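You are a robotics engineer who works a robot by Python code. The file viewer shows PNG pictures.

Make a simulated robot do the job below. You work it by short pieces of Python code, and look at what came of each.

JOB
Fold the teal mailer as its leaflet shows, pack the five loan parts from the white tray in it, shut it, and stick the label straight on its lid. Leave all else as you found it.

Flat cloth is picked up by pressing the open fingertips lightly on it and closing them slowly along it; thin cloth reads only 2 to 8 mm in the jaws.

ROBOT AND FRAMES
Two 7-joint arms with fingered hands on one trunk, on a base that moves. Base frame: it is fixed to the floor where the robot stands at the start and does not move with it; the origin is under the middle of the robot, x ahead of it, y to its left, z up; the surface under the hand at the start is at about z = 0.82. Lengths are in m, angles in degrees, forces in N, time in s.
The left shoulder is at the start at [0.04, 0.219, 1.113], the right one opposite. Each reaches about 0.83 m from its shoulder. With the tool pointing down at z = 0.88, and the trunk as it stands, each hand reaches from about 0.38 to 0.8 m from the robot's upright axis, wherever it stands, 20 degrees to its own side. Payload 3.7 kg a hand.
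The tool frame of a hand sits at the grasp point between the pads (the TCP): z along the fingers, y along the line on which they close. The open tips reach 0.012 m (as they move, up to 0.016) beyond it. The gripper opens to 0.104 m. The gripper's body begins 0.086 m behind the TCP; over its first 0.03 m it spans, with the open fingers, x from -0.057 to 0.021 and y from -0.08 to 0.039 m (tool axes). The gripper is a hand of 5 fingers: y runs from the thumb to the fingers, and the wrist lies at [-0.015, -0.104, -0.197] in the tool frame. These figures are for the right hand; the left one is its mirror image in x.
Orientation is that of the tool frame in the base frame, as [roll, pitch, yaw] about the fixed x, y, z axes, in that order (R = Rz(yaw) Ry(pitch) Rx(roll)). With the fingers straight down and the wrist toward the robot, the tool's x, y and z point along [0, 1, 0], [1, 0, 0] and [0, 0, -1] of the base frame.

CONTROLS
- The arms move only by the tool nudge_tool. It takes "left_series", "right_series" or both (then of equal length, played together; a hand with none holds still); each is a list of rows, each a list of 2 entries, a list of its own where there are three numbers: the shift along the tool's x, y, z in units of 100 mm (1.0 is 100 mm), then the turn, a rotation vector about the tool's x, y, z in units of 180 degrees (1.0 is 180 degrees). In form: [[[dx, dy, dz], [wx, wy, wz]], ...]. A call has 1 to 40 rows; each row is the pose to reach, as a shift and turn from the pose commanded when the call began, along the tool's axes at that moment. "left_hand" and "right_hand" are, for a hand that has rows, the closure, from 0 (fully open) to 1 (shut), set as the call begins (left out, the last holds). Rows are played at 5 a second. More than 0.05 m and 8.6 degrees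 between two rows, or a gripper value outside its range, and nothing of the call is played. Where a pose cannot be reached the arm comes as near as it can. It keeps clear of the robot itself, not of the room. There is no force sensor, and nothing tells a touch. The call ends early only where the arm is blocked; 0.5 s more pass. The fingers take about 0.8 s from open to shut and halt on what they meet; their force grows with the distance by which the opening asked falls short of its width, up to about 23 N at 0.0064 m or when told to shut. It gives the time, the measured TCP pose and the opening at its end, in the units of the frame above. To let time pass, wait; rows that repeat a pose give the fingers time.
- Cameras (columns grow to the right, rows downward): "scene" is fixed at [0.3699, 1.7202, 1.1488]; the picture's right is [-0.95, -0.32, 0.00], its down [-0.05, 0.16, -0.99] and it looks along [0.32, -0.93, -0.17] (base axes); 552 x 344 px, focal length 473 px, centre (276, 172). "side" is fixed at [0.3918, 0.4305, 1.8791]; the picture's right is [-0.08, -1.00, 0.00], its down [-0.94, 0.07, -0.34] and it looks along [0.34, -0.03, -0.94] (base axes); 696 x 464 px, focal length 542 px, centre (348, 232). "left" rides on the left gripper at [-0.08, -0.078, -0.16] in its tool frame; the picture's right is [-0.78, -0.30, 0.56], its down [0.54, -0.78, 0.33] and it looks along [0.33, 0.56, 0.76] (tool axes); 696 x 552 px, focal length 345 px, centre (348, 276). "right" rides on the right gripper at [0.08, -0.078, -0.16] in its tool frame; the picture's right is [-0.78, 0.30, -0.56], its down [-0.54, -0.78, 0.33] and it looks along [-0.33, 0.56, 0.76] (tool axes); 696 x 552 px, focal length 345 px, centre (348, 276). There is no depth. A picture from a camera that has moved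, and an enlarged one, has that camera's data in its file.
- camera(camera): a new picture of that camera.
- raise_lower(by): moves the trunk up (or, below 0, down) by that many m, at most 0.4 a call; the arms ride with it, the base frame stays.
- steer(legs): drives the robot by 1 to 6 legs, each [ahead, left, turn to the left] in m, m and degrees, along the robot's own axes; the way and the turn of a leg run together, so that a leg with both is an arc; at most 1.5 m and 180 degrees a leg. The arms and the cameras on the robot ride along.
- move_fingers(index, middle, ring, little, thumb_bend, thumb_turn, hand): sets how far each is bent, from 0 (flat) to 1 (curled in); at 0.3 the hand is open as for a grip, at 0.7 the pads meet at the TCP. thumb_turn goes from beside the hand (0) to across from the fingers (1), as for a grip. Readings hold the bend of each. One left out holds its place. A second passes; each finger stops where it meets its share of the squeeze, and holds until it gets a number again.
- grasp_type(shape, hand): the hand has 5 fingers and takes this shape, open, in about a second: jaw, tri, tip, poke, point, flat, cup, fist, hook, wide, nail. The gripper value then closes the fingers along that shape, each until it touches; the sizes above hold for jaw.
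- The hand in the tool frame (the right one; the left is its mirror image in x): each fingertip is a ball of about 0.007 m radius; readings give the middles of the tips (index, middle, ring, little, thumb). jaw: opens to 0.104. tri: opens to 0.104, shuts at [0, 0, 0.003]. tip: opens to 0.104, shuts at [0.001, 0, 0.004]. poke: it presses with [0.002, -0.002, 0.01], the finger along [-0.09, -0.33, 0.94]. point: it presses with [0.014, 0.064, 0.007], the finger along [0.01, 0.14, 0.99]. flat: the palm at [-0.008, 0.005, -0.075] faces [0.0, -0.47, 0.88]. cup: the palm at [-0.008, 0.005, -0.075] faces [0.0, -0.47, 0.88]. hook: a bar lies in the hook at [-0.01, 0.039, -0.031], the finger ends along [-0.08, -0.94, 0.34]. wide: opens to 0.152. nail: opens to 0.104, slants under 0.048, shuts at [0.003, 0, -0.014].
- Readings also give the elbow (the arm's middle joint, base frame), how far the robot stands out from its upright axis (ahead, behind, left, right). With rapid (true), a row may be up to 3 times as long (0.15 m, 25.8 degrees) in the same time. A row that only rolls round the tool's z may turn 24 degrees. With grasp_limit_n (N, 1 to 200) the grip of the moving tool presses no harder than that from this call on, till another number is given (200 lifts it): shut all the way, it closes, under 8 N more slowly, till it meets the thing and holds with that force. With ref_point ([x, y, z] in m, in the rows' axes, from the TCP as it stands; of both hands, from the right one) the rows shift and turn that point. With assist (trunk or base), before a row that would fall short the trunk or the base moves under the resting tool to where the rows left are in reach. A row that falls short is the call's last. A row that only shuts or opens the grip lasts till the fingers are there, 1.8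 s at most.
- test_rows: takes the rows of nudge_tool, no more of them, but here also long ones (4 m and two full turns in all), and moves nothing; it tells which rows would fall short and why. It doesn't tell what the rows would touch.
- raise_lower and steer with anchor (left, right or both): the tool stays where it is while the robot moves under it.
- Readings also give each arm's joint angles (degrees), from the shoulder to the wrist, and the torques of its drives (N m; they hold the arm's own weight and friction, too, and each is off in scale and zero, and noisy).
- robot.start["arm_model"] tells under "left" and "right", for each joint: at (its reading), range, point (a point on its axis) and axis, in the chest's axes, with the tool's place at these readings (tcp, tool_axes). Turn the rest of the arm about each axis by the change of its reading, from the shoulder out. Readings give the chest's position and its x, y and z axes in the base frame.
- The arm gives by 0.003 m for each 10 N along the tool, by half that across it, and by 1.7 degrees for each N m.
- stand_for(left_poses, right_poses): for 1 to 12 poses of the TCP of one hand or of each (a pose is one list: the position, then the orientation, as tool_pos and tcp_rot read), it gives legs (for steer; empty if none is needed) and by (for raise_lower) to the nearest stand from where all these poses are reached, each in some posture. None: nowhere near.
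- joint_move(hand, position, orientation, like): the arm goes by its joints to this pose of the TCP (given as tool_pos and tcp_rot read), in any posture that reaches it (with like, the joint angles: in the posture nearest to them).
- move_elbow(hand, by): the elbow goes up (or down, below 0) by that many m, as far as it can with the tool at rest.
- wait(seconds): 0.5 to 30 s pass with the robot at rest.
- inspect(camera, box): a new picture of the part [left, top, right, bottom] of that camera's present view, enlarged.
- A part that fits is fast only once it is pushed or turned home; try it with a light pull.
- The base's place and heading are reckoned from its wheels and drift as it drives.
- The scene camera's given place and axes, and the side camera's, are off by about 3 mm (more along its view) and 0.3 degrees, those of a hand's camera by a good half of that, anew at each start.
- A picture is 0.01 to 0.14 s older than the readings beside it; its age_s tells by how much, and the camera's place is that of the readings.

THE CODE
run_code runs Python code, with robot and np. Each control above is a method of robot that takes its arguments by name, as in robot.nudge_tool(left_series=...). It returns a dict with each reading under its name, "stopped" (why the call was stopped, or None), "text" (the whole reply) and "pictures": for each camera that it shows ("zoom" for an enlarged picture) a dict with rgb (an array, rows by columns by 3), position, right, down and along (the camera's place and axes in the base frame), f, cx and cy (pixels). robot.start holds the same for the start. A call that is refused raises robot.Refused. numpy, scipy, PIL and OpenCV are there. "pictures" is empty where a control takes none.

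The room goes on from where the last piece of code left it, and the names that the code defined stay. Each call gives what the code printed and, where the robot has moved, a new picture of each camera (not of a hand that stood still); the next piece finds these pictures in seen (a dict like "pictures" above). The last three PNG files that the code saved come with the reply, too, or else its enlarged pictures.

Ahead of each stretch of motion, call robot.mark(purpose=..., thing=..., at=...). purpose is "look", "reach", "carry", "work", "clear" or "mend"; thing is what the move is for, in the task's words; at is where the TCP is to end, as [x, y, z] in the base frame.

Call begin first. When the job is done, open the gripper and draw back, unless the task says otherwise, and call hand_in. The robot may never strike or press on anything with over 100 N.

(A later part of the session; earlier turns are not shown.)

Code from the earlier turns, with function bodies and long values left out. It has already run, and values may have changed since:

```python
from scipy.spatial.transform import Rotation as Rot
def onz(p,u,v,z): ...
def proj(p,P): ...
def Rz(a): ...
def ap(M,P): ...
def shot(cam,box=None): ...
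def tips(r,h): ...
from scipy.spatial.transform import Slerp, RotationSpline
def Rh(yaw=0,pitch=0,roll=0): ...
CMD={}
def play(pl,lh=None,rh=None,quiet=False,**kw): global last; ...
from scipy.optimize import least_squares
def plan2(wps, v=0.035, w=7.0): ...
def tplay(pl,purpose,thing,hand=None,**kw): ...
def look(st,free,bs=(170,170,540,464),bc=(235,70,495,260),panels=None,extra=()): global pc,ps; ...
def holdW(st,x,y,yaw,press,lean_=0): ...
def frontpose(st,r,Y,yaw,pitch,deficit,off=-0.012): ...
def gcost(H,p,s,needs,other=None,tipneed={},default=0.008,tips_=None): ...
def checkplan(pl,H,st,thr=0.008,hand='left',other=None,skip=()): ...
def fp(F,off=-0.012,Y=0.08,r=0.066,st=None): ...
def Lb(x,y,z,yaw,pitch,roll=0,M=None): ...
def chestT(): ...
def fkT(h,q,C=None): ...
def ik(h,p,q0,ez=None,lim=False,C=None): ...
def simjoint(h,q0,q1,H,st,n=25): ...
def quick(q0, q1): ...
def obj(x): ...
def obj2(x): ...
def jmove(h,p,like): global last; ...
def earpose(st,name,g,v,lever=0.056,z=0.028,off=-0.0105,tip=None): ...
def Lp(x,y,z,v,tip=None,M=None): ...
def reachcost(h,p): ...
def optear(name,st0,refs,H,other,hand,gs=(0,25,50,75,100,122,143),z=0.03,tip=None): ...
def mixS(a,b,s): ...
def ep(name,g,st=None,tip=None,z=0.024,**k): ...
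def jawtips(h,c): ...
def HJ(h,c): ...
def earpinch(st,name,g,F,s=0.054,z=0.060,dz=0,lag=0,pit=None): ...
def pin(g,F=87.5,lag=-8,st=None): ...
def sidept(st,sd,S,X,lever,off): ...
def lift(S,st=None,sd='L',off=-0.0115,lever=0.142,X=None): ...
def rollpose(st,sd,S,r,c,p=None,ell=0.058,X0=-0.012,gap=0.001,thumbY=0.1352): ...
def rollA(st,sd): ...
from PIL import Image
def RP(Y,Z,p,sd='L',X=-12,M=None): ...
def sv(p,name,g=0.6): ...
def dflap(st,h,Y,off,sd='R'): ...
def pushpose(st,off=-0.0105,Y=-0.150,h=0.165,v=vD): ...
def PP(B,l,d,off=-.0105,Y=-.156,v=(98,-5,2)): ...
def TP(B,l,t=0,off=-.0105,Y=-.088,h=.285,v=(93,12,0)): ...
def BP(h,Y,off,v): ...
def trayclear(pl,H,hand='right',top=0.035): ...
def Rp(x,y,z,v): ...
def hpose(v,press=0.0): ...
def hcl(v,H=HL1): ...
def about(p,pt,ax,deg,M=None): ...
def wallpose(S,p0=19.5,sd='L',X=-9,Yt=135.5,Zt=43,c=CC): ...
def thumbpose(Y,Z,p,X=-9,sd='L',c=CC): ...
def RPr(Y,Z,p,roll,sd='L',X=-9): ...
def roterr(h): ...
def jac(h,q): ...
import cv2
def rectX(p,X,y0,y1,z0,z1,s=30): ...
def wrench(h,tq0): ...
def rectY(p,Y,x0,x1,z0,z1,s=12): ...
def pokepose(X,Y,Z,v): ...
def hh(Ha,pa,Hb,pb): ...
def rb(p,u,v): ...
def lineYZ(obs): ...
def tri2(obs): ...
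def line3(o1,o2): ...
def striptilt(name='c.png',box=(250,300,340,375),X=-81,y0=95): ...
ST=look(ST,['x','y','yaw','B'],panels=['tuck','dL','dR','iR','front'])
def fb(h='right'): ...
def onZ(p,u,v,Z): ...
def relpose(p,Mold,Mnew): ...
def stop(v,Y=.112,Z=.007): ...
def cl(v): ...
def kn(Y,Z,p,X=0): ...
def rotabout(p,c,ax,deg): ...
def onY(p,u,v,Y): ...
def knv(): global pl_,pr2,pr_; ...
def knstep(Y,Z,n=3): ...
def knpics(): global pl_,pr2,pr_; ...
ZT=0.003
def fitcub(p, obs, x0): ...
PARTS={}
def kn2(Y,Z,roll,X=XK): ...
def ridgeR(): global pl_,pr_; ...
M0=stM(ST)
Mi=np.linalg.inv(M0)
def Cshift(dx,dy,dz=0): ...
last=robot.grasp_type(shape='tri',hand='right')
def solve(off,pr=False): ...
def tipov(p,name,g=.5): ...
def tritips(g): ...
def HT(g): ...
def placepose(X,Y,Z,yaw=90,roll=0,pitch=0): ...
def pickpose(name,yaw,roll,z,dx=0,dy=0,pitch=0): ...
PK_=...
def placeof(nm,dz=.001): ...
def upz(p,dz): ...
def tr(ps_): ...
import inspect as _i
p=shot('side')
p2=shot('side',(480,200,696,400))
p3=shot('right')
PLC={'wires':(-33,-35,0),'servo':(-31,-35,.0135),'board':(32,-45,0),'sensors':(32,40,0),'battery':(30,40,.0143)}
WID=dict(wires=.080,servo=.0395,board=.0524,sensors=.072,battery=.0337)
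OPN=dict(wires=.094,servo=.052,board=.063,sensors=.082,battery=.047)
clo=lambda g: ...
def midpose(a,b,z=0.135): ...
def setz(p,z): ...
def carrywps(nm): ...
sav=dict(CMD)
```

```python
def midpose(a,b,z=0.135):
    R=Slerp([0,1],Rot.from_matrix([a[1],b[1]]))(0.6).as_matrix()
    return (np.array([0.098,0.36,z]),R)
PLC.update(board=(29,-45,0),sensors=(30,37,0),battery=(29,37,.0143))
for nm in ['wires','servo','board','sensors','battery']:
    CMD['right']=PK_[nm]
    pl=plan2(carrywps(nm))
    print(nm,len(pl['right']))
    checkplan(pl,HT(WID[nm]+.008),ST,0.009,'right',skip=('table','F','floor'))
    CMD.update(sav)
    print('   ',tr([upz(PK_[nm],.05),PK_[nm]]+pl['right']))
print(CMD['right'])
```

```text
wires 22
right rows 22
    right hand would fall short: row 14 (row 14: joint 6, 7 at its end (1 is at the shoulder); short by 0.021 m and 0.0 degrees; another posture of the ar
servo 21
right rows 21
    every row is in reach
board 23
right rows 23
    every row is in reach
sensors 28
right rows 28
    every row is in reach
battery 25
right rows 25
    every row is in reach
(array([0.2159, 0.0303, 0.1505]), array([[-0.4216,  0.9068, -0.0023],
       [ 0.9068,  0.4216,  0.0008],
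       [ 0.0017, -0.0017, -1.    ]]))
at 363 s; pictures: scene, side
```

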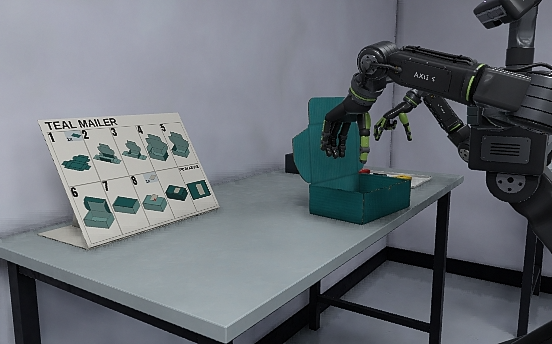

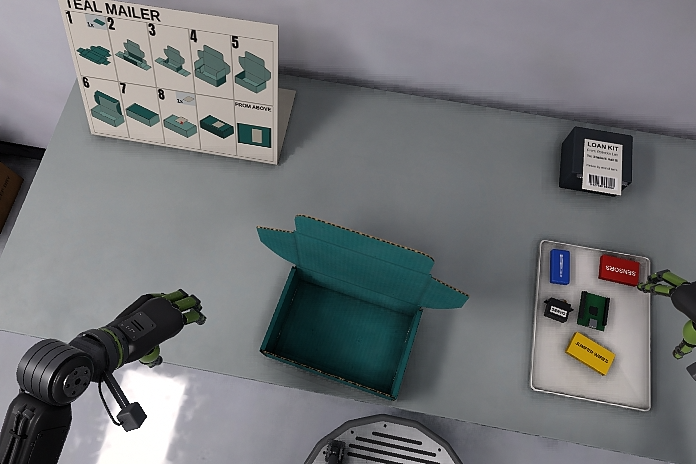

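```python
def midpose(a,b,z=0.128,x=0.102,fr=0.85):
    R=Slerp([0,1],Rot.from_matrix([a[1],b[1]]))(fr).as_matrix()
    return (np.array([x,0.36,z]),R)
def carrywps(nm,**k):
    g=PK_[nm];pl_=placeof(nm)
    return [dict(right=upz(g,.025),v=.02),dict(right=upz(g,.07),v=.04),dict(right=midpose(g,pl_,**k),v=.045),dict(right=setz(pl_,.115),v=.045),dict(right=upz(pl_,.03),v=.03),dict(right=pl_,v=.014)]
for k in [dict(),dict(x=.11),dict(x=.11,z=.12,fr=1.0),dict(x=.098,z=.12,fr=1.)]:
    nm='wires'
    CMD['right']=PK_[nm]
    pl=plan2(carrywps(nm,**k))
    checkplan(pl,HT(WID[nm]+.008),ST,0.012,'right',skip=('table','F','floor'))
    CMD.update(sav)
    print(k,tr([upz(PK_[nm],.05),PK_[nm]]+pl['right']))
print([(p[0]*1e3).round() for p in pl['right']])
```

```text
right rows 22
{} every row is in reach
right rows 22
{'x': 0.11} every row is in reach
right rows 22
{'x': 0.11, 'z': 0.12, 'fr': 1.0} every row is in reach
right rows 22
{'x': 0.098, 'z': 0.12, 'fr': 1.0} every row is in reach
[array([166.,  90.,  21.]), array([166.,  90.,  40.]), array([166.,  90.,  75.]), array([165.,  92.,  90.]), array([160., 109.,  98.]), array([152., 138., 105.]), array([142., 176., 110.]), array([130., 220., 114.]), array([119., 266., 117.]), array([108., 311., 119.]), array([100., 351., 120.]), array([ 93., 390., 120.]), array([ 86., 437., 119.]), array([ 80., 481., 118.]), array([ 75., 515., 117.]), array([ 74., 528., 115.]), array([ 74., 528.,  98.]), array([ 74., 528.,  67.]), array([ 74., 528.,  44.]), array([ 74., 528.,  30.]), array([ 74., 528.,  20.]), array([ 74., 528.,  16.])]
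at 363 s; pictures: scene, side
```

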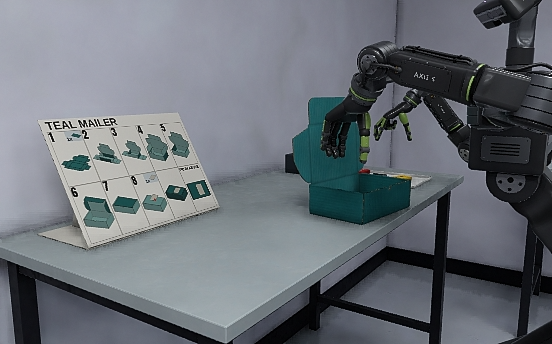

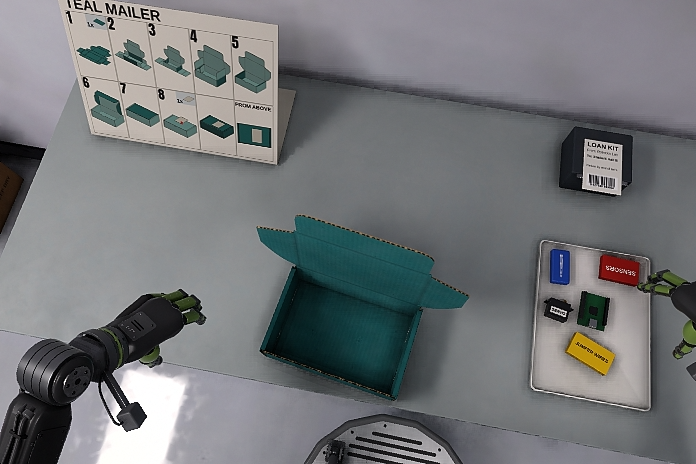

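```python
g=PK_['wires']
pl=plan2([dict(right=upz(g,.055),v=.04,w=8),dict(right=upz(g,.015),v=.025),dict(right=g,v=.012)])
print(len(pl['right']))
tplay(pl,'reach','jumper wires','right')
p=shot('right');tipov(p,'a.png',.8)
p2=shot('side',(500,250,696,400));tipov(p2,'b.png',.8)
print((tips(last,'right')*1e3).round(1))
```

```text
10
right TCP [167.1  89.6  14.9] err [ 1.3 -0.1 -0.1] rot err 0.2 gap 0.1036 q [15.0, 40.8, 1.9, 111.2, -108.1, 92.2, 131.0] elbow [-139.  -47.   68.]
[[181.3 147.1  10.2]
 [197.8 140.3  12.8]
 [181.1  76.6  73.9]
 [189.1  72.3  81.2]
 [144.5  33.9  12.5]]
at 366 s; pictures: scene, right, side, a.png, b.png
```

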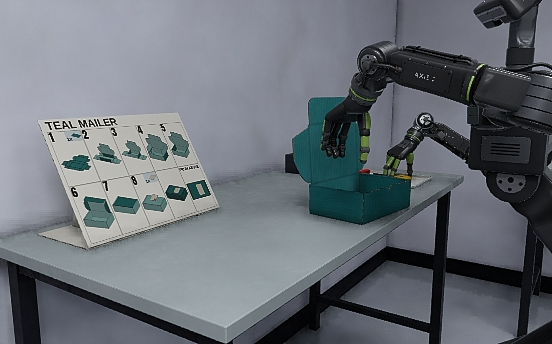

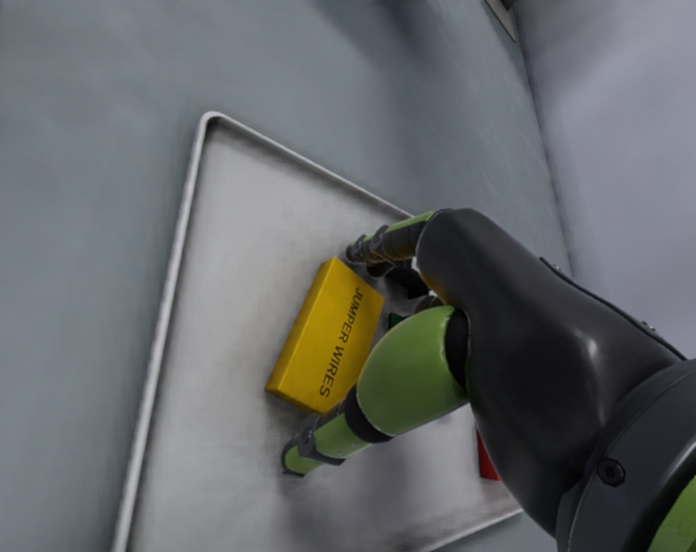

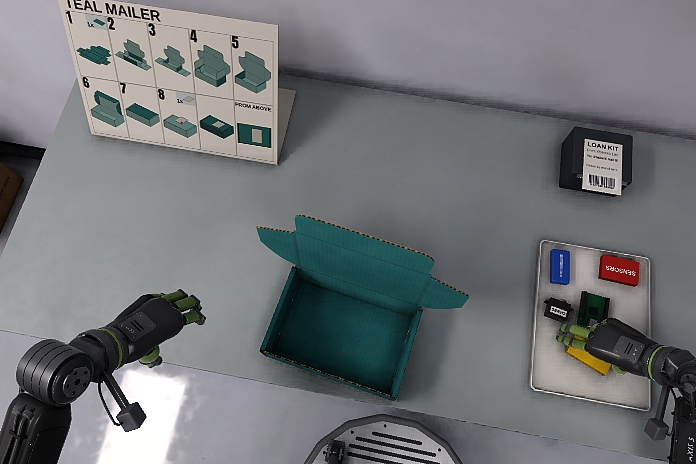

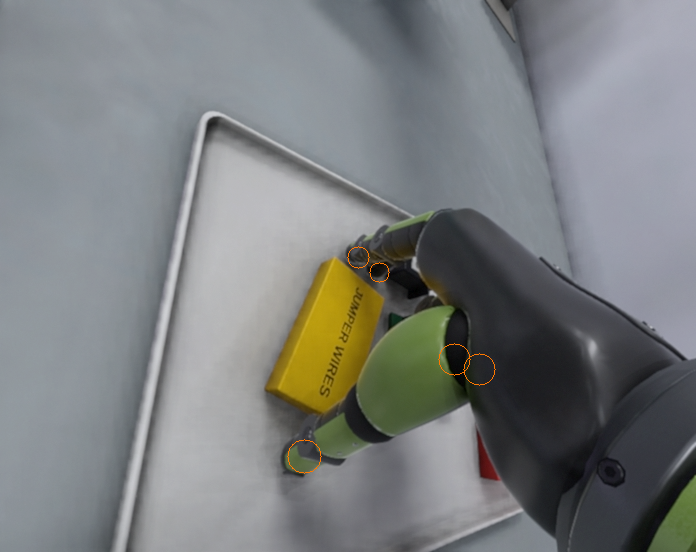

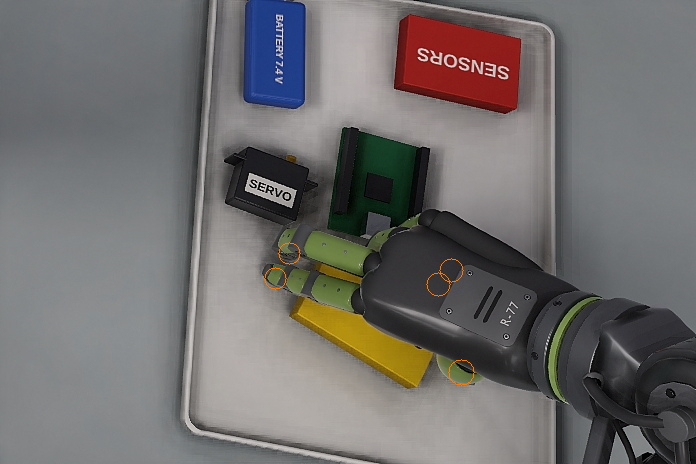

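```python
def grip(h,c,**k):
    return play({h:[CMD[h]]},**{'lh' if h=='left' else 'rh':c},**k)
r=grip('right',1.0,grasp_limit_n=12)
print(last['right_fingertips'],last['clock'])
p2=shot('side',(500,250,696,400));tipov(p2,'b.png',.8)
```

```text
right TCP [165.7  87.8  16.6] err [-0.1 -1.8  1.6] rot err 0.4 gap 0.0744 q [15.1, 40.7, 2.2, 111.1, -107.8, 92.2, 131.0] elbow [-139.  -47.   68.]
[[0.0082, 0.0458, 0.0037], [-0.0094, 0.0467, 0.0042], [-0.0246, -0.0064, -0.0602], [-0.0354, -0.0076, -0.066], [-0.0009, -0.0438, 0.0023]] 367.6
at 368 s; pictures: scene, right, side, b.png
```

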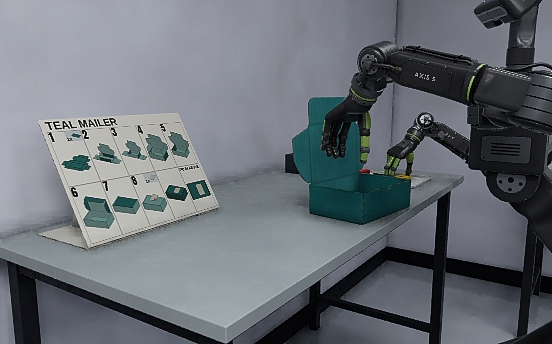

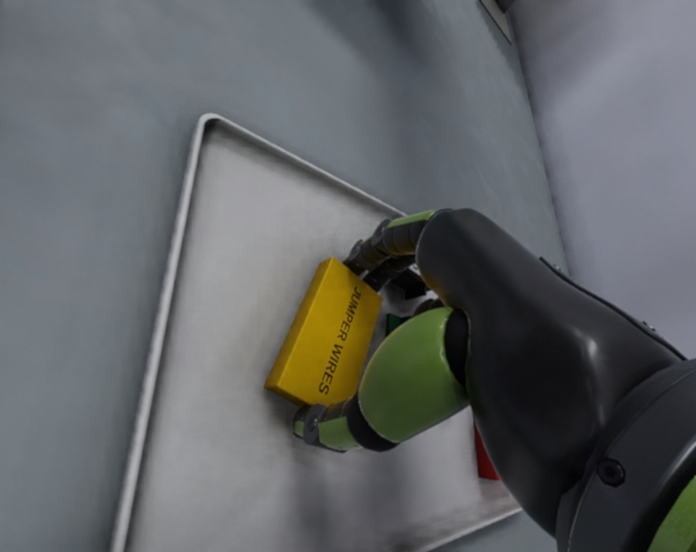

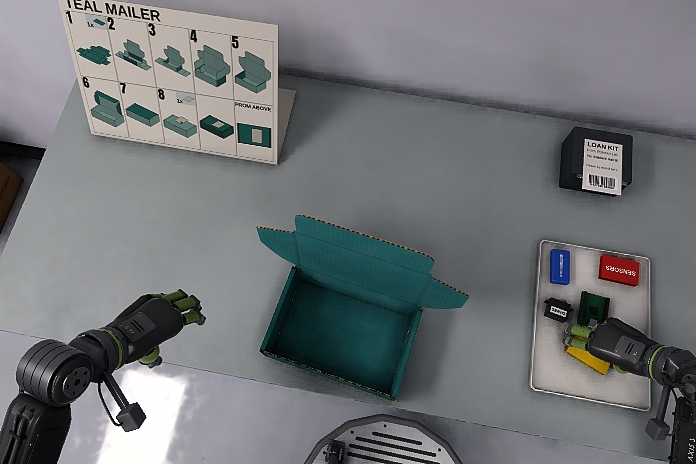

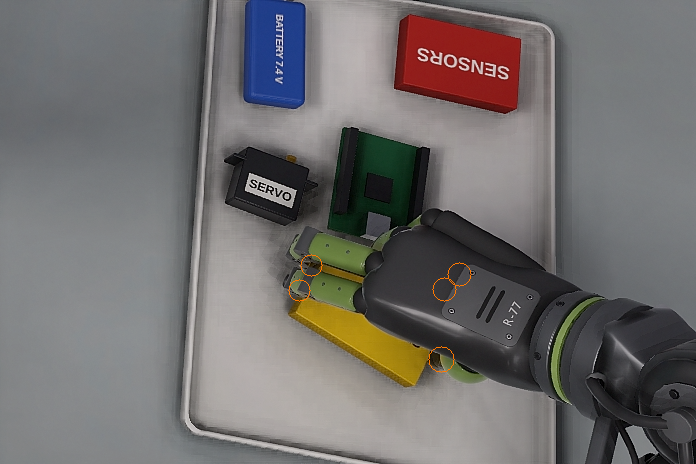

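```python
def carry(nm,thing,dz=.002):
    g=CMD['right'];pl_=placeof(nm,dz)
    w=[dict(right=upz(g,.025),v=.02),dict(right=upz(g,.07),v=.04),dict(right=midpose(g,pl_,x=.104),v=.045),dict(right=setz(pl_,.115),v=.045),dict(right=upz(pl_,.03),v=.03),dict(right=pl_,v=.014)]
    pl=plan2(w);checkplan(pl,HT(WID[nm]),ST,0.006,'right',skip=('table','F','floor'))
    tplay(pl,'carry',thing,'right');print(last['right_fingertips'])
    p=shot('right');tipov(p,'a.png',.6)
    p2=shot('side',(230,230,500,410));tipov(p2,'b.png',.6)
carry('wires','jumper wires')
```

```text
right rows 22
right TCP [ 73.7 525.   16.9] err [ 0.  -3.3 -0.1] rot err 0.2 gap 0.0724 q [37.6, -2.0, -58.8, 110.7, -144.9, 89.1, 172.4] elbow [-14. 183.  55.]
[[0.0076, 0.0449, 0.0032], [-0.0085, 0.045, 0.004], [-0.0249, -0.0043, -0.0649], [-0.037, -0.005, -0.0696], [0.0005, -0.0441, 0.003]]
at 372 s; pictures: scene, right, side, a.png, b.png
```

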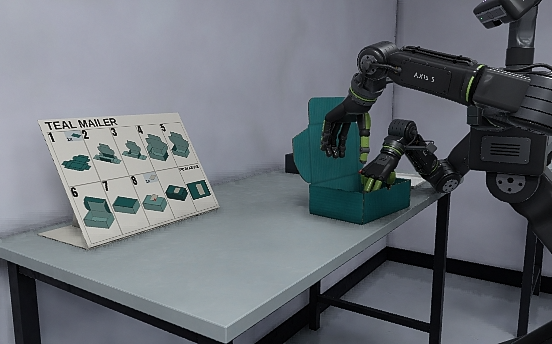

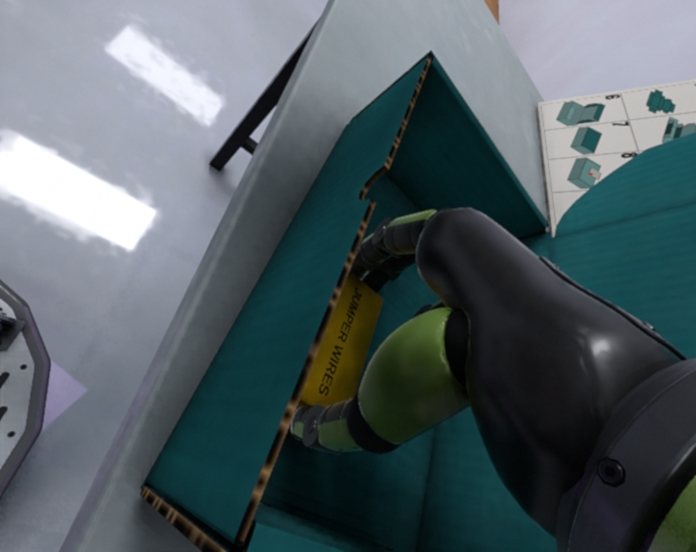

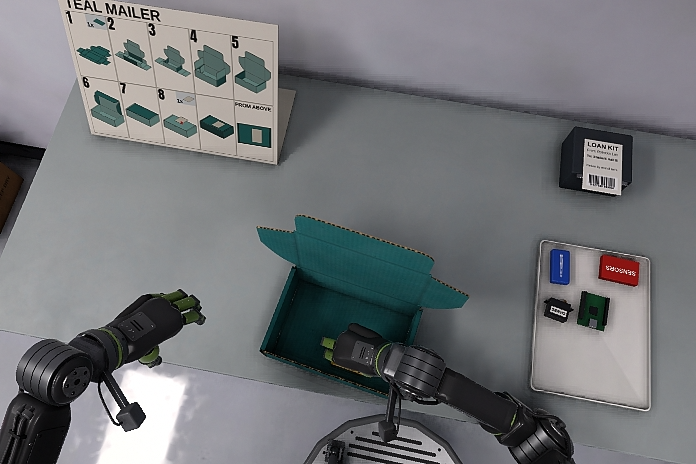

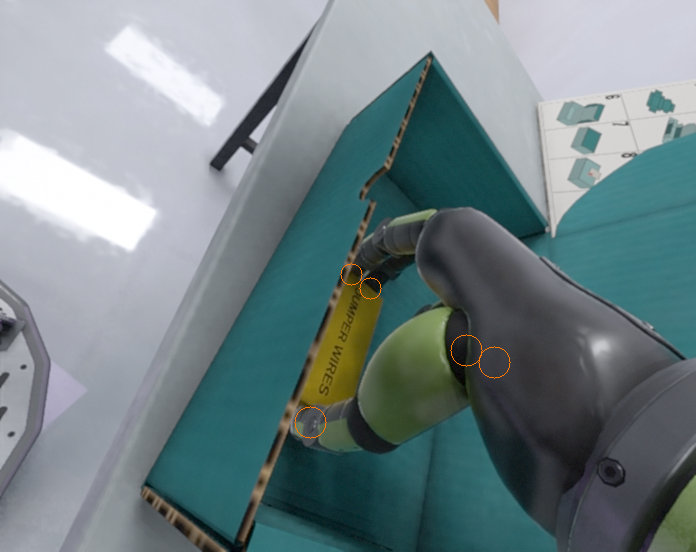

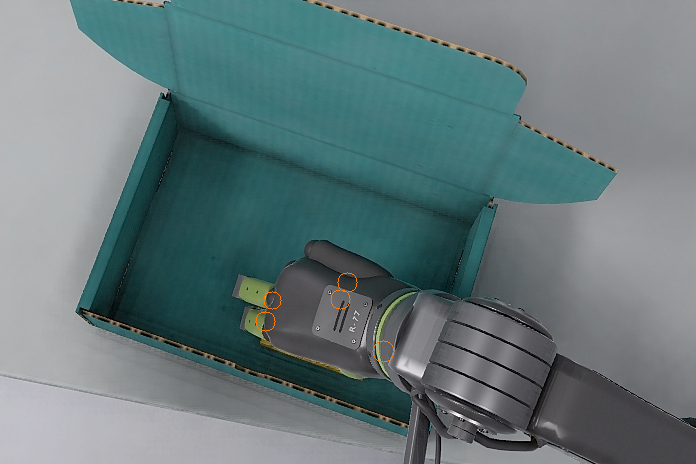

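```python
PK_['servo']=pickpose('servo',79.2,-8,.0165,dx=-.0063,dy=.0012)
OPN['servo']=.048
def release(nm,thing,gap):
    g=CMD['right']
    pl=plan2([dict(right=upz(g,.025),v=.02),dict(right=setz(g,.112),v=.04)])
    pl['right']=[g]+pl['right']
    checkplan(pl,HT(gap),ST,0.005,'right',skip=('table','F','floor'))
    tplay(pl,'clear',thing,'right',rh=clo(gap),quiet=True)
def goover(nm,thing,h=.03):
    g=PK_[nm];a=CMD['right']
    w=[dict(right=midpose(g,a,x=.104),v=.045),dict(right=upz(g,.075),v=.045),dict(right=upz(g,h),v=.025)]
    pl=plan2(w);checkplan(pl,HT(OPN[nm]),ST,0.006,'right',skip=('table','F','floor'))
    tplay(pl,'reach',thing,'right',rh=clo(OPN[nm]));print(last['right_fingertips'])
release('wires','jumper wires',.090)
goover('servo','servo')
p=shot('right');tipov(p,'a.png',.7)
p2=shot('side',(500,240,696,390));tipov(p2,'b.png',.7)
p3=shot('side',(230,230,500,410));sv(p3,'c.png',.6)
```

```text
right rows 5
right rows 15
right TCP [232.2 155.5  48.5] err [ 0.9 -1.9 -1.5] rot err 0.3 gap 0.0475 q [38.8, 37.9, -19.9, 97.9, -104.0, 91.7, 128.7] elbow [-47. -35. 111.]
[[0.008, 0.0311, 0.0039], [-0.0091, 0.0309, 0.0041], [-0.025, -0.0066, -0.0546], [-0.0364, -0.009, -0.0609], [-0.0003, -0.0312, 0.003]]
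at 378 s; pictures: scene, right, side, a.png, b.png, c.png
```

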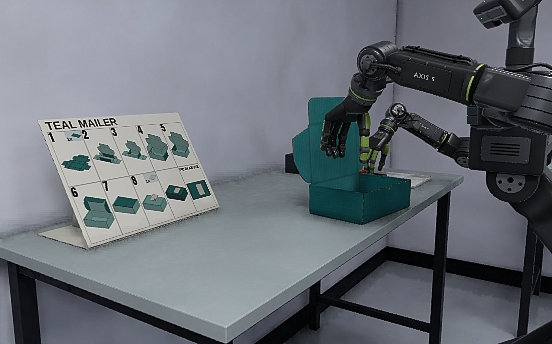

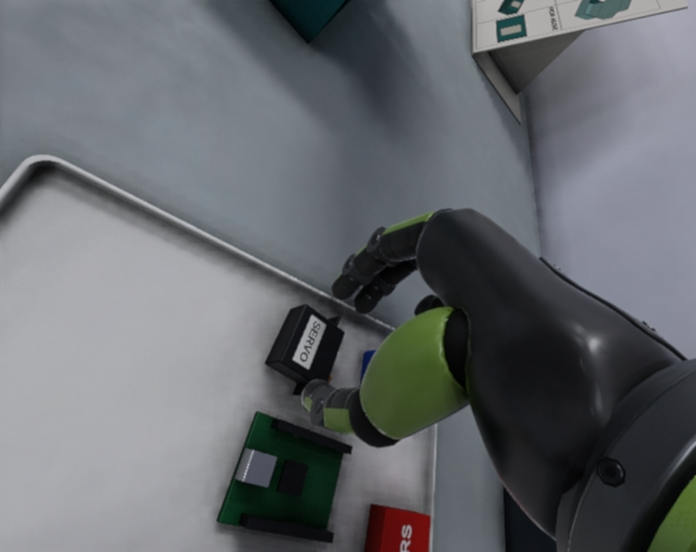

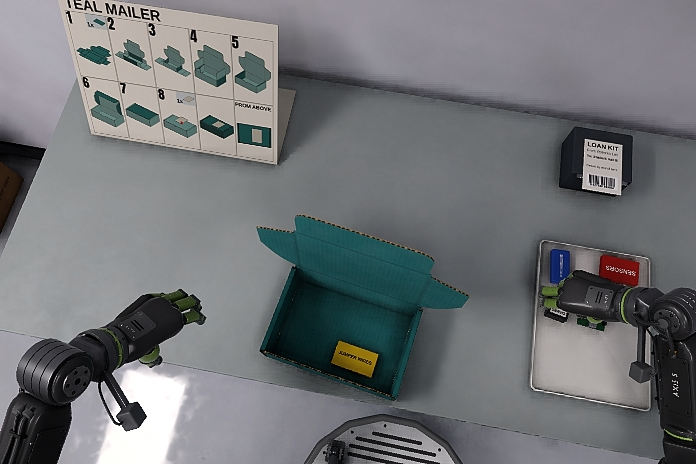

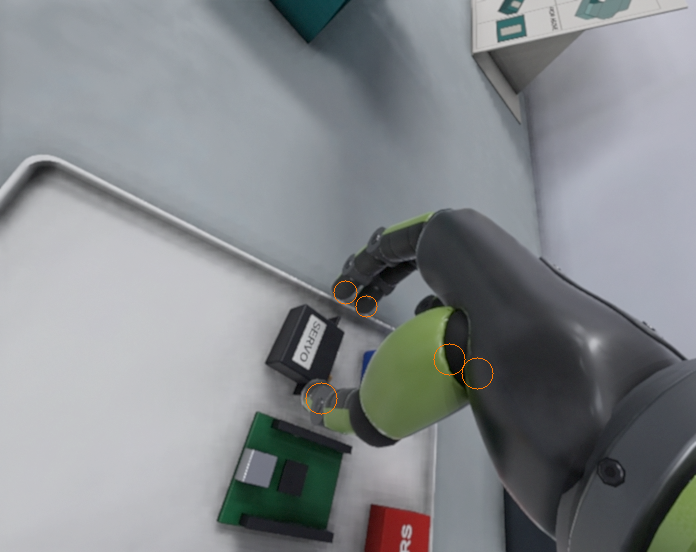

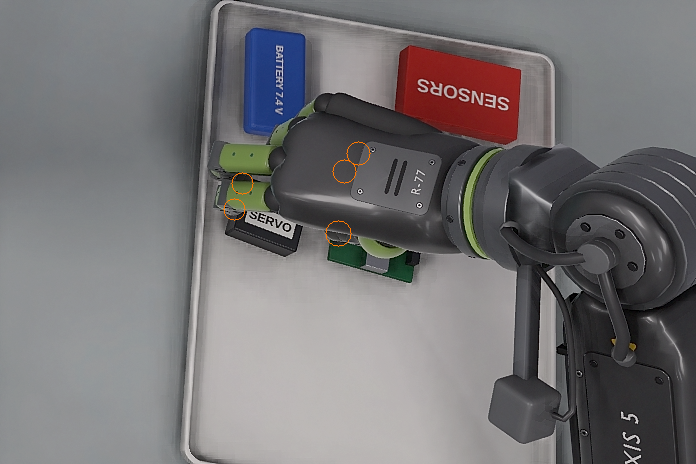

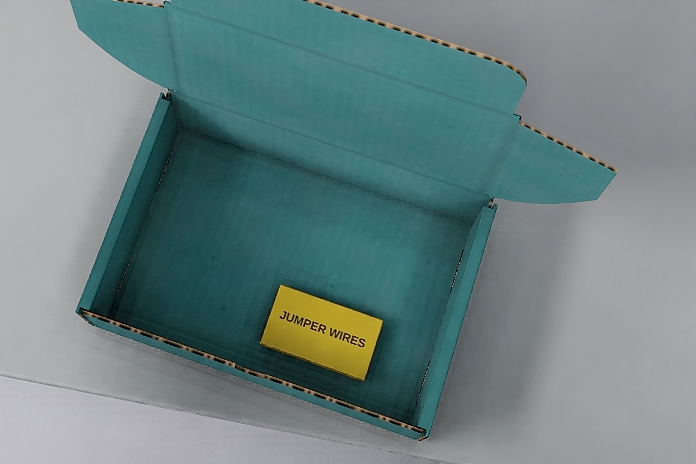

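```python
def landov(nm,box,name='a.png',g=.6,pose=None):
    p=shot('right',box);im=((p['rgb']/255.)**g*255).astype(np.uint8).copy()
    P,R=pose or PK_[nm];ft=np.array(last['right_fingertips'])
    for i in(0,1,4):
        q=P+R@ft[i];a=np.linspace(0,2*np.pi,30)
        for zz,col in((q[2],(255,120,0)),(ZT,(0,200,255))):
            pts=np.array([proj(p,np.array([q[0]+.007*np.cos(x),q[1]+.007*np.sin(x),zz])) for x in a]).round().astype(np.int32);cv2.polylines(im,[pts],True,col,1)
    v=PARTS[nm];Rr=Rz(v[2])
    for t in(0,1):
        pts=np.array([proj(p,np.array([v[0],v[1],ZT])+Rr@np.array([sx*v[3]/2,sy*v[4]/2,t*v[5]])) for sx,sy in((1,1),(1,-1),(-1,-1),(-1,1))]).round().astype(np.int32);cv2.polylines(im,[pts],True,(255,0,255),1)
    Image.fromarray(im).save(name);return p
pr=landov('servo',(220,260,400,440))
```

```text
at 378 s; pictures: a.png
```

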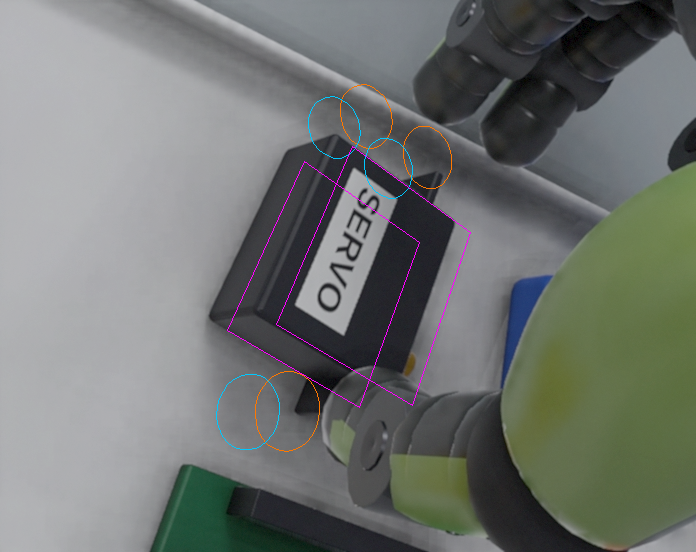

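```python
def descend(nm,thing,corr=(0,0,0)):
    g=PK_[nm];g=(g[0]+np.array(corr),g[1])
    pl=plan2([dict(right=g,v=.012)])
    tplay(pl,'reach',thing,'right');print((tips(last,'right')*1e3).round(1)[[0,1,4]])
descend('servo','servo',(0,.0008,0))
p=shot('right',(220,240,420,440));sv(p,'a.png',.6)
```

```text
right TCP [232.2 157.1  20.9] err [ 0.9 -1.2  0.9] rot err 0.3 gap 0.0475 q [35.8, 37.6, -20.6, 96.8, -105.4, 88.5, 126.1] elbow [-54. -32.  97.]
[[230.2 188.3  16.2]
 [247.3 185.6  18.1]
 [227.1 126.3  18. ]]
at 379 s; pictures: scene, right, side, a.png
```

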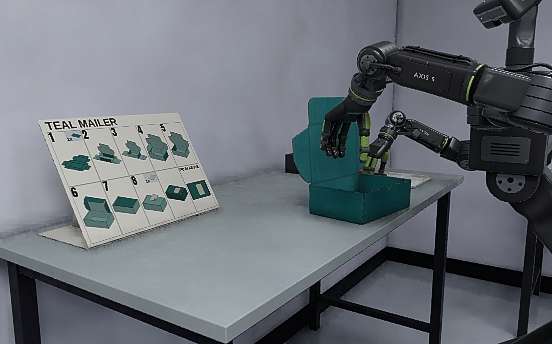

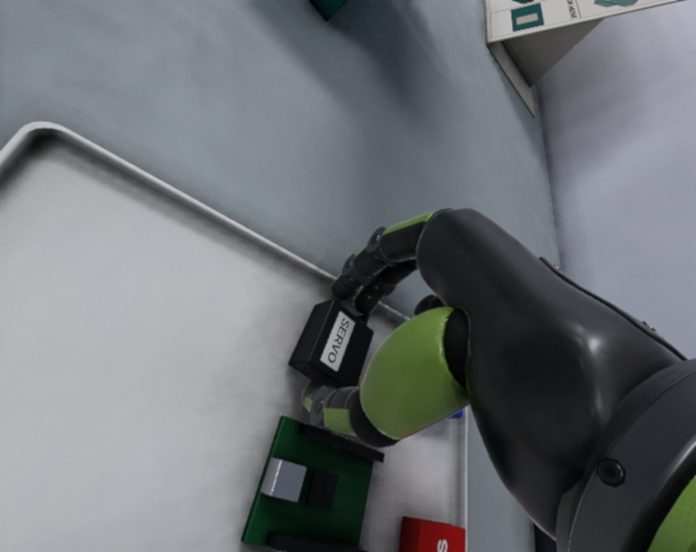

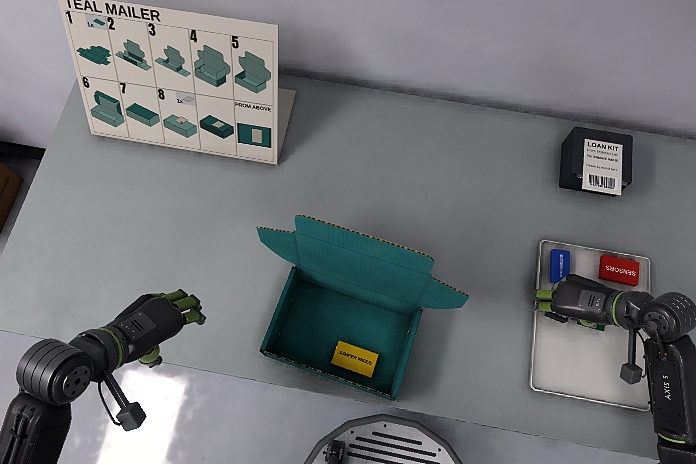

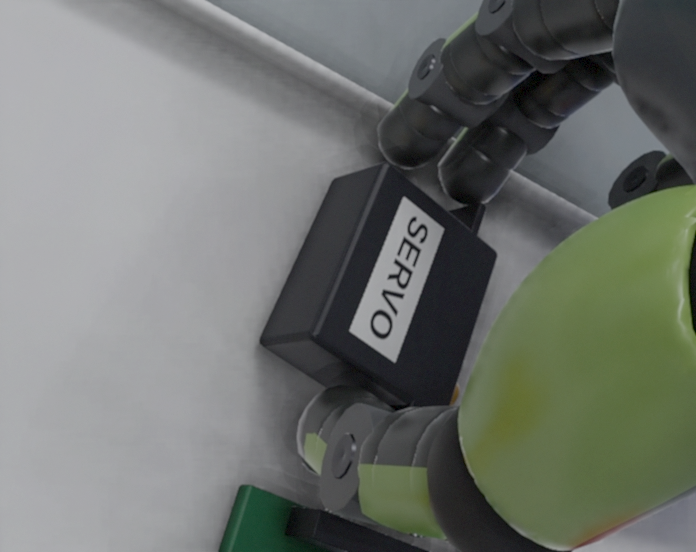

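```python
r=grip('right',1.0,grasp_limit_n=12)
print(last['right_fingertips'],last['clock'],(tips(last,'right')*1e3).round(1)[[0,1,4]])
p=shot('right',(220,240,420,440));sv(p,'a.png',.6)
# where the wires box lies
pw=shot('side',(320,325,395,390));sv(pw,'b.png',.7)
```

```text
right TCP [232.6 157.7  20.6] err [ 1.3 -0.5  0.6] rot err 0.3 gap 0.0377 q [35.8, 37.5, -20.7, 96.8, -105.4, 88.5, 126.1] elbow [-56. -31. 100.]
[[0.0096, 0.0263, 0.0045], [-0.0085, 0.0244, 0.0034], [-0.0242, -0.0068, -0.057], [-0.0354, -0.0082, -0.0626], [-0.0005, -0.026, 0.0026]] 379.9 [[228.8 185.2  14.7]
 [245.9 180.   18.4]
 [228.7 132.   18.1]]
at 380 s; pictures: scene, right, side, a.png, b.png
```

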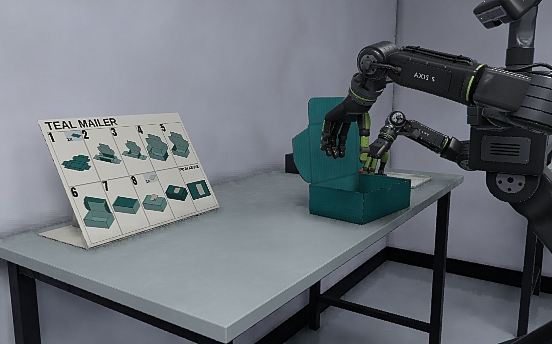

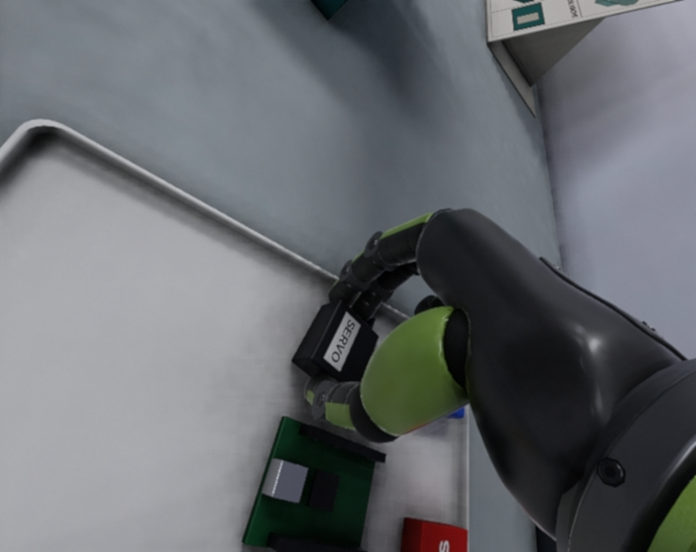

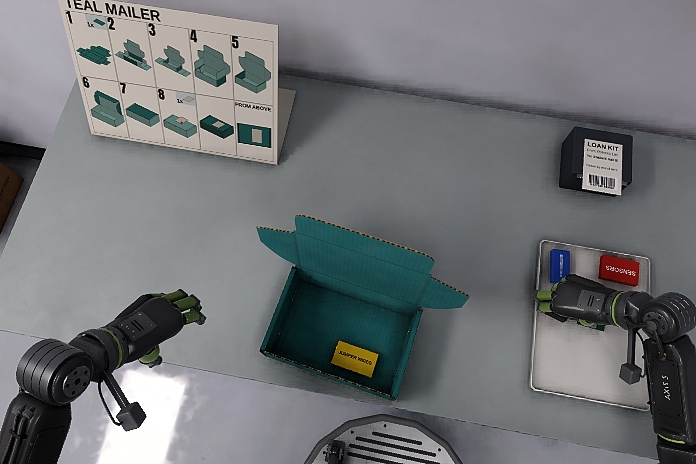

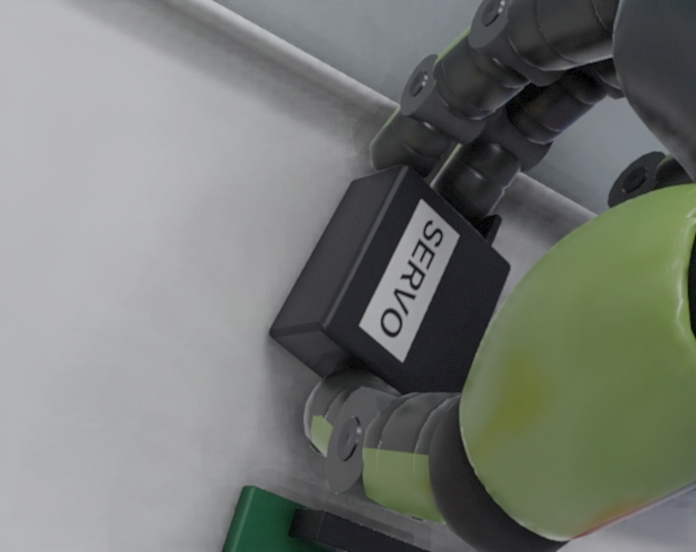

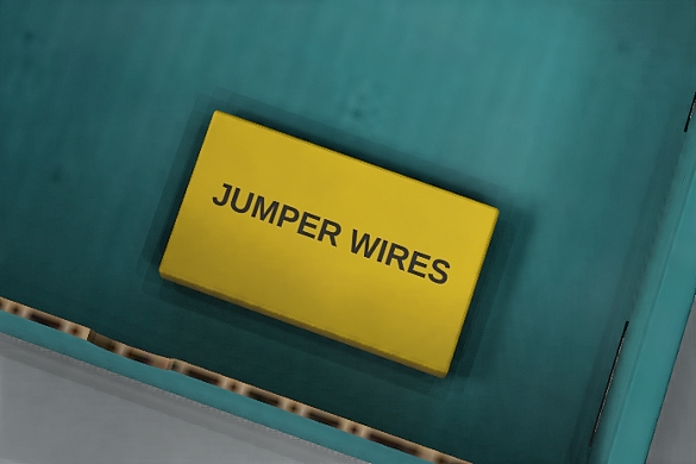

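```python
C=np.array([ap(Mi,onz(pw,u,M0[2,3]+.013)) if False else onZ(pw,u,.013) for u in [(214,110),(499,208),(445,364),(160,268)]]) if False else None
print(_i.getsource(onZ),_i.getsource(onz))
```

```text
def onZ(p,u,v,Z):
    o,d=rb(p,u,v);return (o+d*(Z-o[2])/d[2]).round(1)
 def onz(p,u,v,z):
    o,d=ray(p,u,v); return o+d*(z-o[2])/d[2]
at 380 s; pictures: none, as the robot has not moved
```

```python
C=np.array([onZ(pw,u,v,13) for u,v in [(214,110),(499,208),(445,364),(160,268)]]);print(C,C.mean(0))
cx,cy=C.mean(0)[:2]
assert abs(cx+33)<8 and abs(cy+37)<8
PLC['servo']=(max(cx,-33)+1,min(cy+1,-35),.013)
g=CMD['right'];pl_=placeof('servo',.002);print(tr([upz(g,.07),midpose(g,pl_,x=.104),setz(pl_,.115),pl_]))
carry('servo','servo')
```

```text
[[-12.1   4.3  13. ]
 [-12.1 -75.7  13. ]
 [-54.9 -74.5  13. ]
 [-55.7   4.3  13. ]] [-33.7 -35.4  13. ]
every row is in reach
right rows 20
right TCP [ 67.1 528.   33.3] err [-1.2 -1.  -1.7] rot err 0.2 gap 0.0352 q [37.2, -4.8, -56.9, 112.2, -145.9, 93.4, 172.3] elbow [-14. 198.  52.]
[[0.0085, 0.0247, 0.004], [-0.0074, 0.0243, 0.0033], [-0.0252, -0.0053, -0.0656], [-0.0371, -0.0062, -0.0701], [0.001, -0.0259, 0.0024]]
at 384 s; pictures: scene, right, side, a.png, b.png
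```

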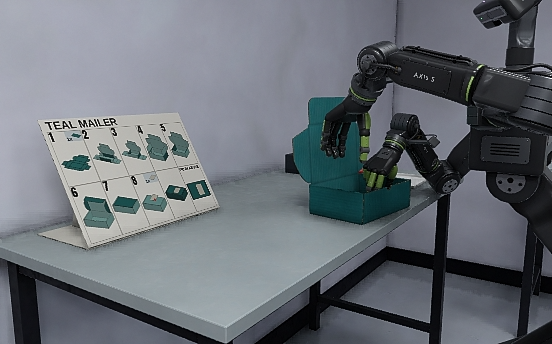

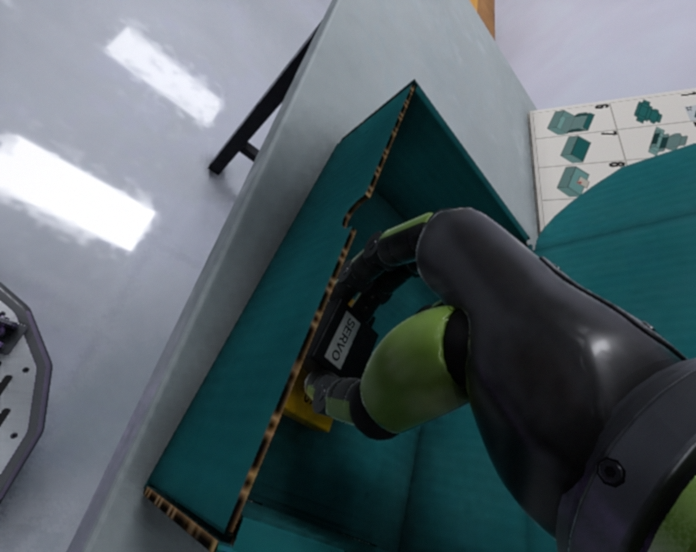

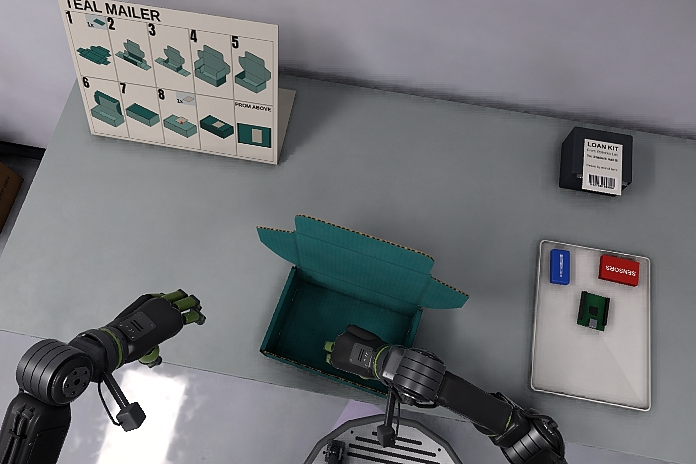

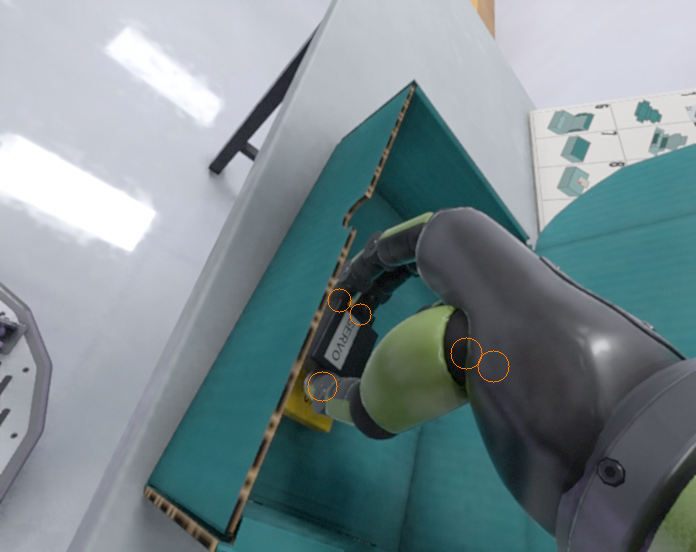

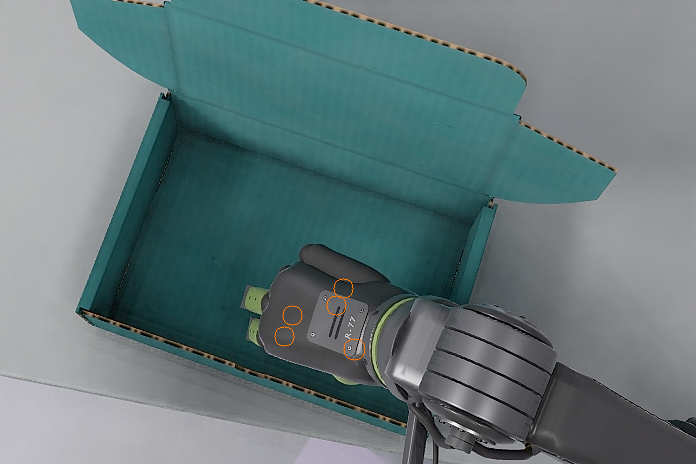

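```python
def goto(nm,thing):
    g=PK_[nm];a=CMD['right']
    w=[dict(right=midpose(g,a,x=.104),v=.045),dict(right=upz(g,.075),v=.045),dict(right=upz(g,.022),v=.028),dict(right=g,v=.012)]
    pl=plan2(w);checkplan(pl,HT(OPN[nm]),ST,0.006,'right',skip=('table','F','floor'))
    tplay(pl,'reach',thing,'right',rh=clo(OPN[nm]));print((tips(last,'right')*1e3).round(1)[[0,1,4]])
OPN['board']=.066
release('servo','servo',.050)
goto('board','circuit board')
p=shot('right',(220,220,440,460));sv(p,'a.png',.6)
p3=shot('side',(230,230,500,410));sv(p3,'c.png',.6)
```

```text
right rows 5
right rows 19
right TCP [254.   82.7  16.2] err [-0.1 -1.   2.2] rot err 0.3 gap 0.0648 q [42.4, 42.6, -23.0, 79.9, -96.0, 91.0, 108.6] elbow [-45. -52. 130.]
[[249.7 123.   10.5]
 [266.2 120.3  13. ]
 [249.7  42.   13.3]]
at 391 s; pictures: scene, right, side, a.png, c.png
```

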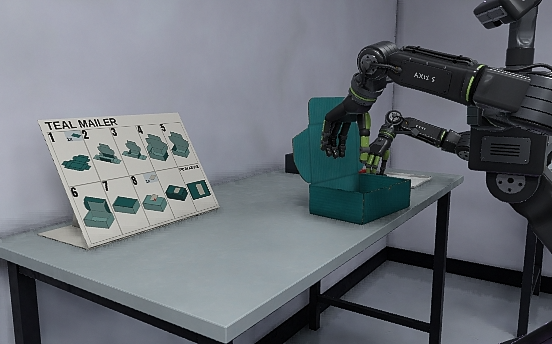

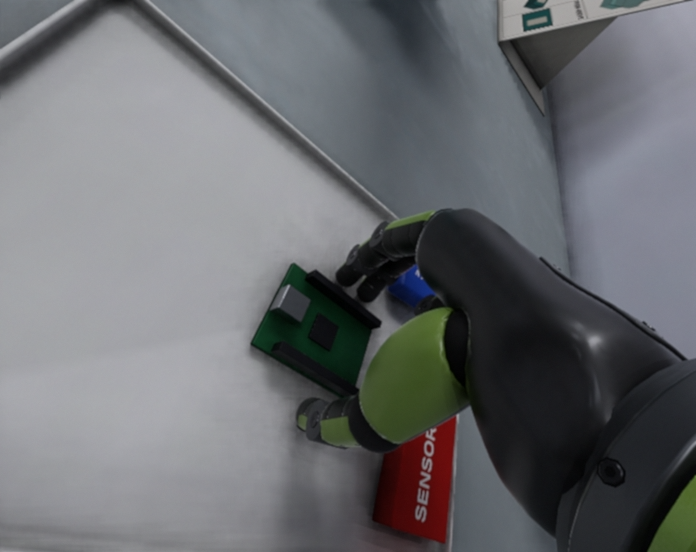

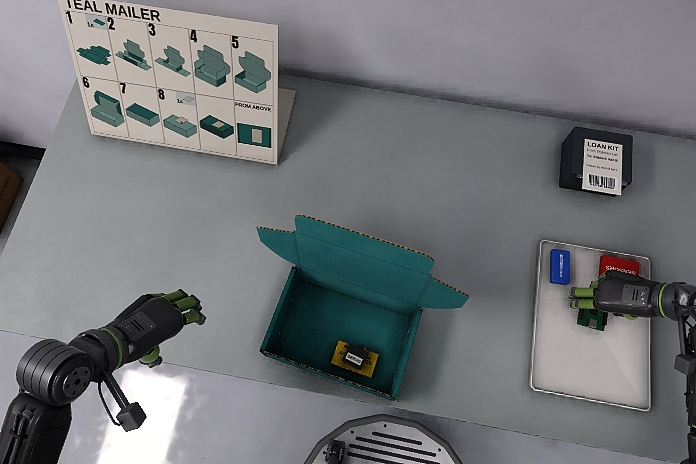

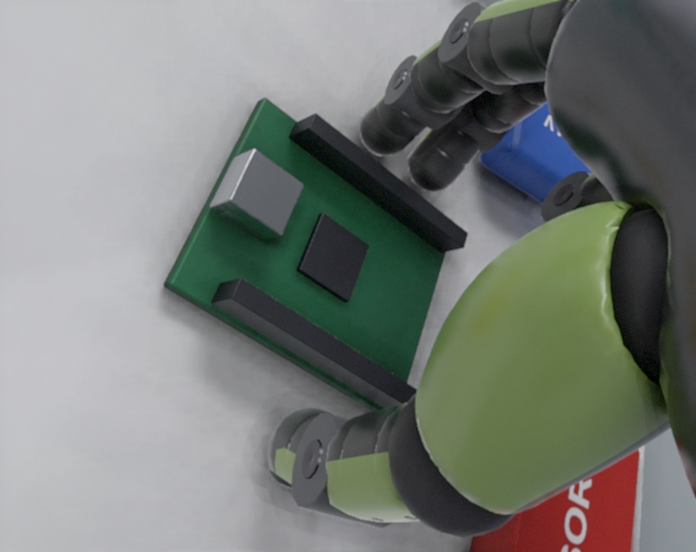

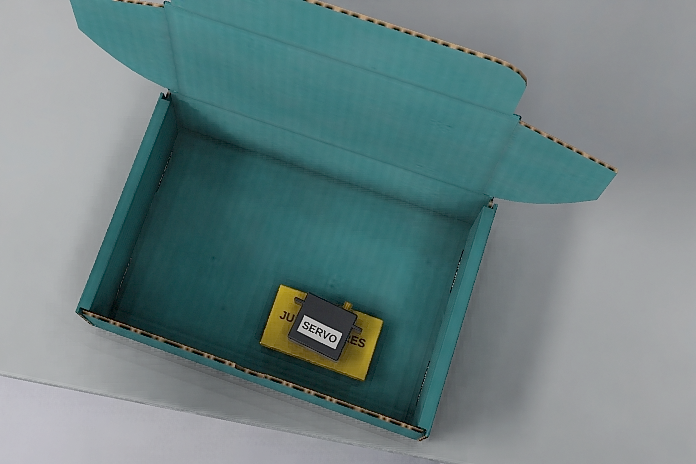

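```python
def height(p,b,t,z0):
    B=onz(p,*b,z0)
    r=least_squares(lambda h:proj(p,B+[0,0,h[0]])-np.array(t),[.01],x_scale=.001);return (B*1e3).round(1),round(r.x[0]*1e3,1),np.abs(r.fun).max().round(1)
print(height(p,(212,303),(233,299),.005),height(p,(290,137),(309,127),.005),height(p,(210,207),(236,202),.005))
for u in [(264,99),(166,284)]: print((onz(p,*u,.005)*1e3).round(1))
print(last['right_fingertips'],last['right_joint torques'])
```

```text
(array([221.1,  64. ,   5. ]), np.float64(8.9), np.float64(0.7)) (array([225.8, 110.4,   5. ]), np.float64(8.5), np.float64(1.0)) (array([212.6,  83.6,   5. ]), np.float64(10.7), np.float64(4.7))
[215.6 115.7   5. ]
[209.7  63.5   5. ]
[[0.0089, 0.0397, 0.0048], [-0.008, 0.0386, 0.0044], [-0.0249, -0.0071, -0.055], [-0.037, -0.0089, -0.0619], [0.0006, -0.0409, 0.0026]] [10.35, 5.43, 3.88, 0.98, 0.3, -0.19, -0.23]
at 391 s; pictures: none, as the robot has not moved
```

```python
ft=np.array(last['right_fingertips'])
for rl,pt in [(-2,0),(-2,1.5),(-2,-1.5),(-1,1.5)]:
    R=Rh(84.4,pt,rl);print(rl,pt,((ft[[0,1,4]]@R.T)[:,2]*1e3).round(1))
```

```text
-2 0 [-5.1 -4.1 -2.6]
-2 1.5 [-4.1 -3.1 -3.7]
-2 -1.5 [-6.1 -5.1 -1.5]
-1 1.5 [-3.9 -3.2 -3.7]
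at 391 s; pictures: none, as the robot has not moved
```

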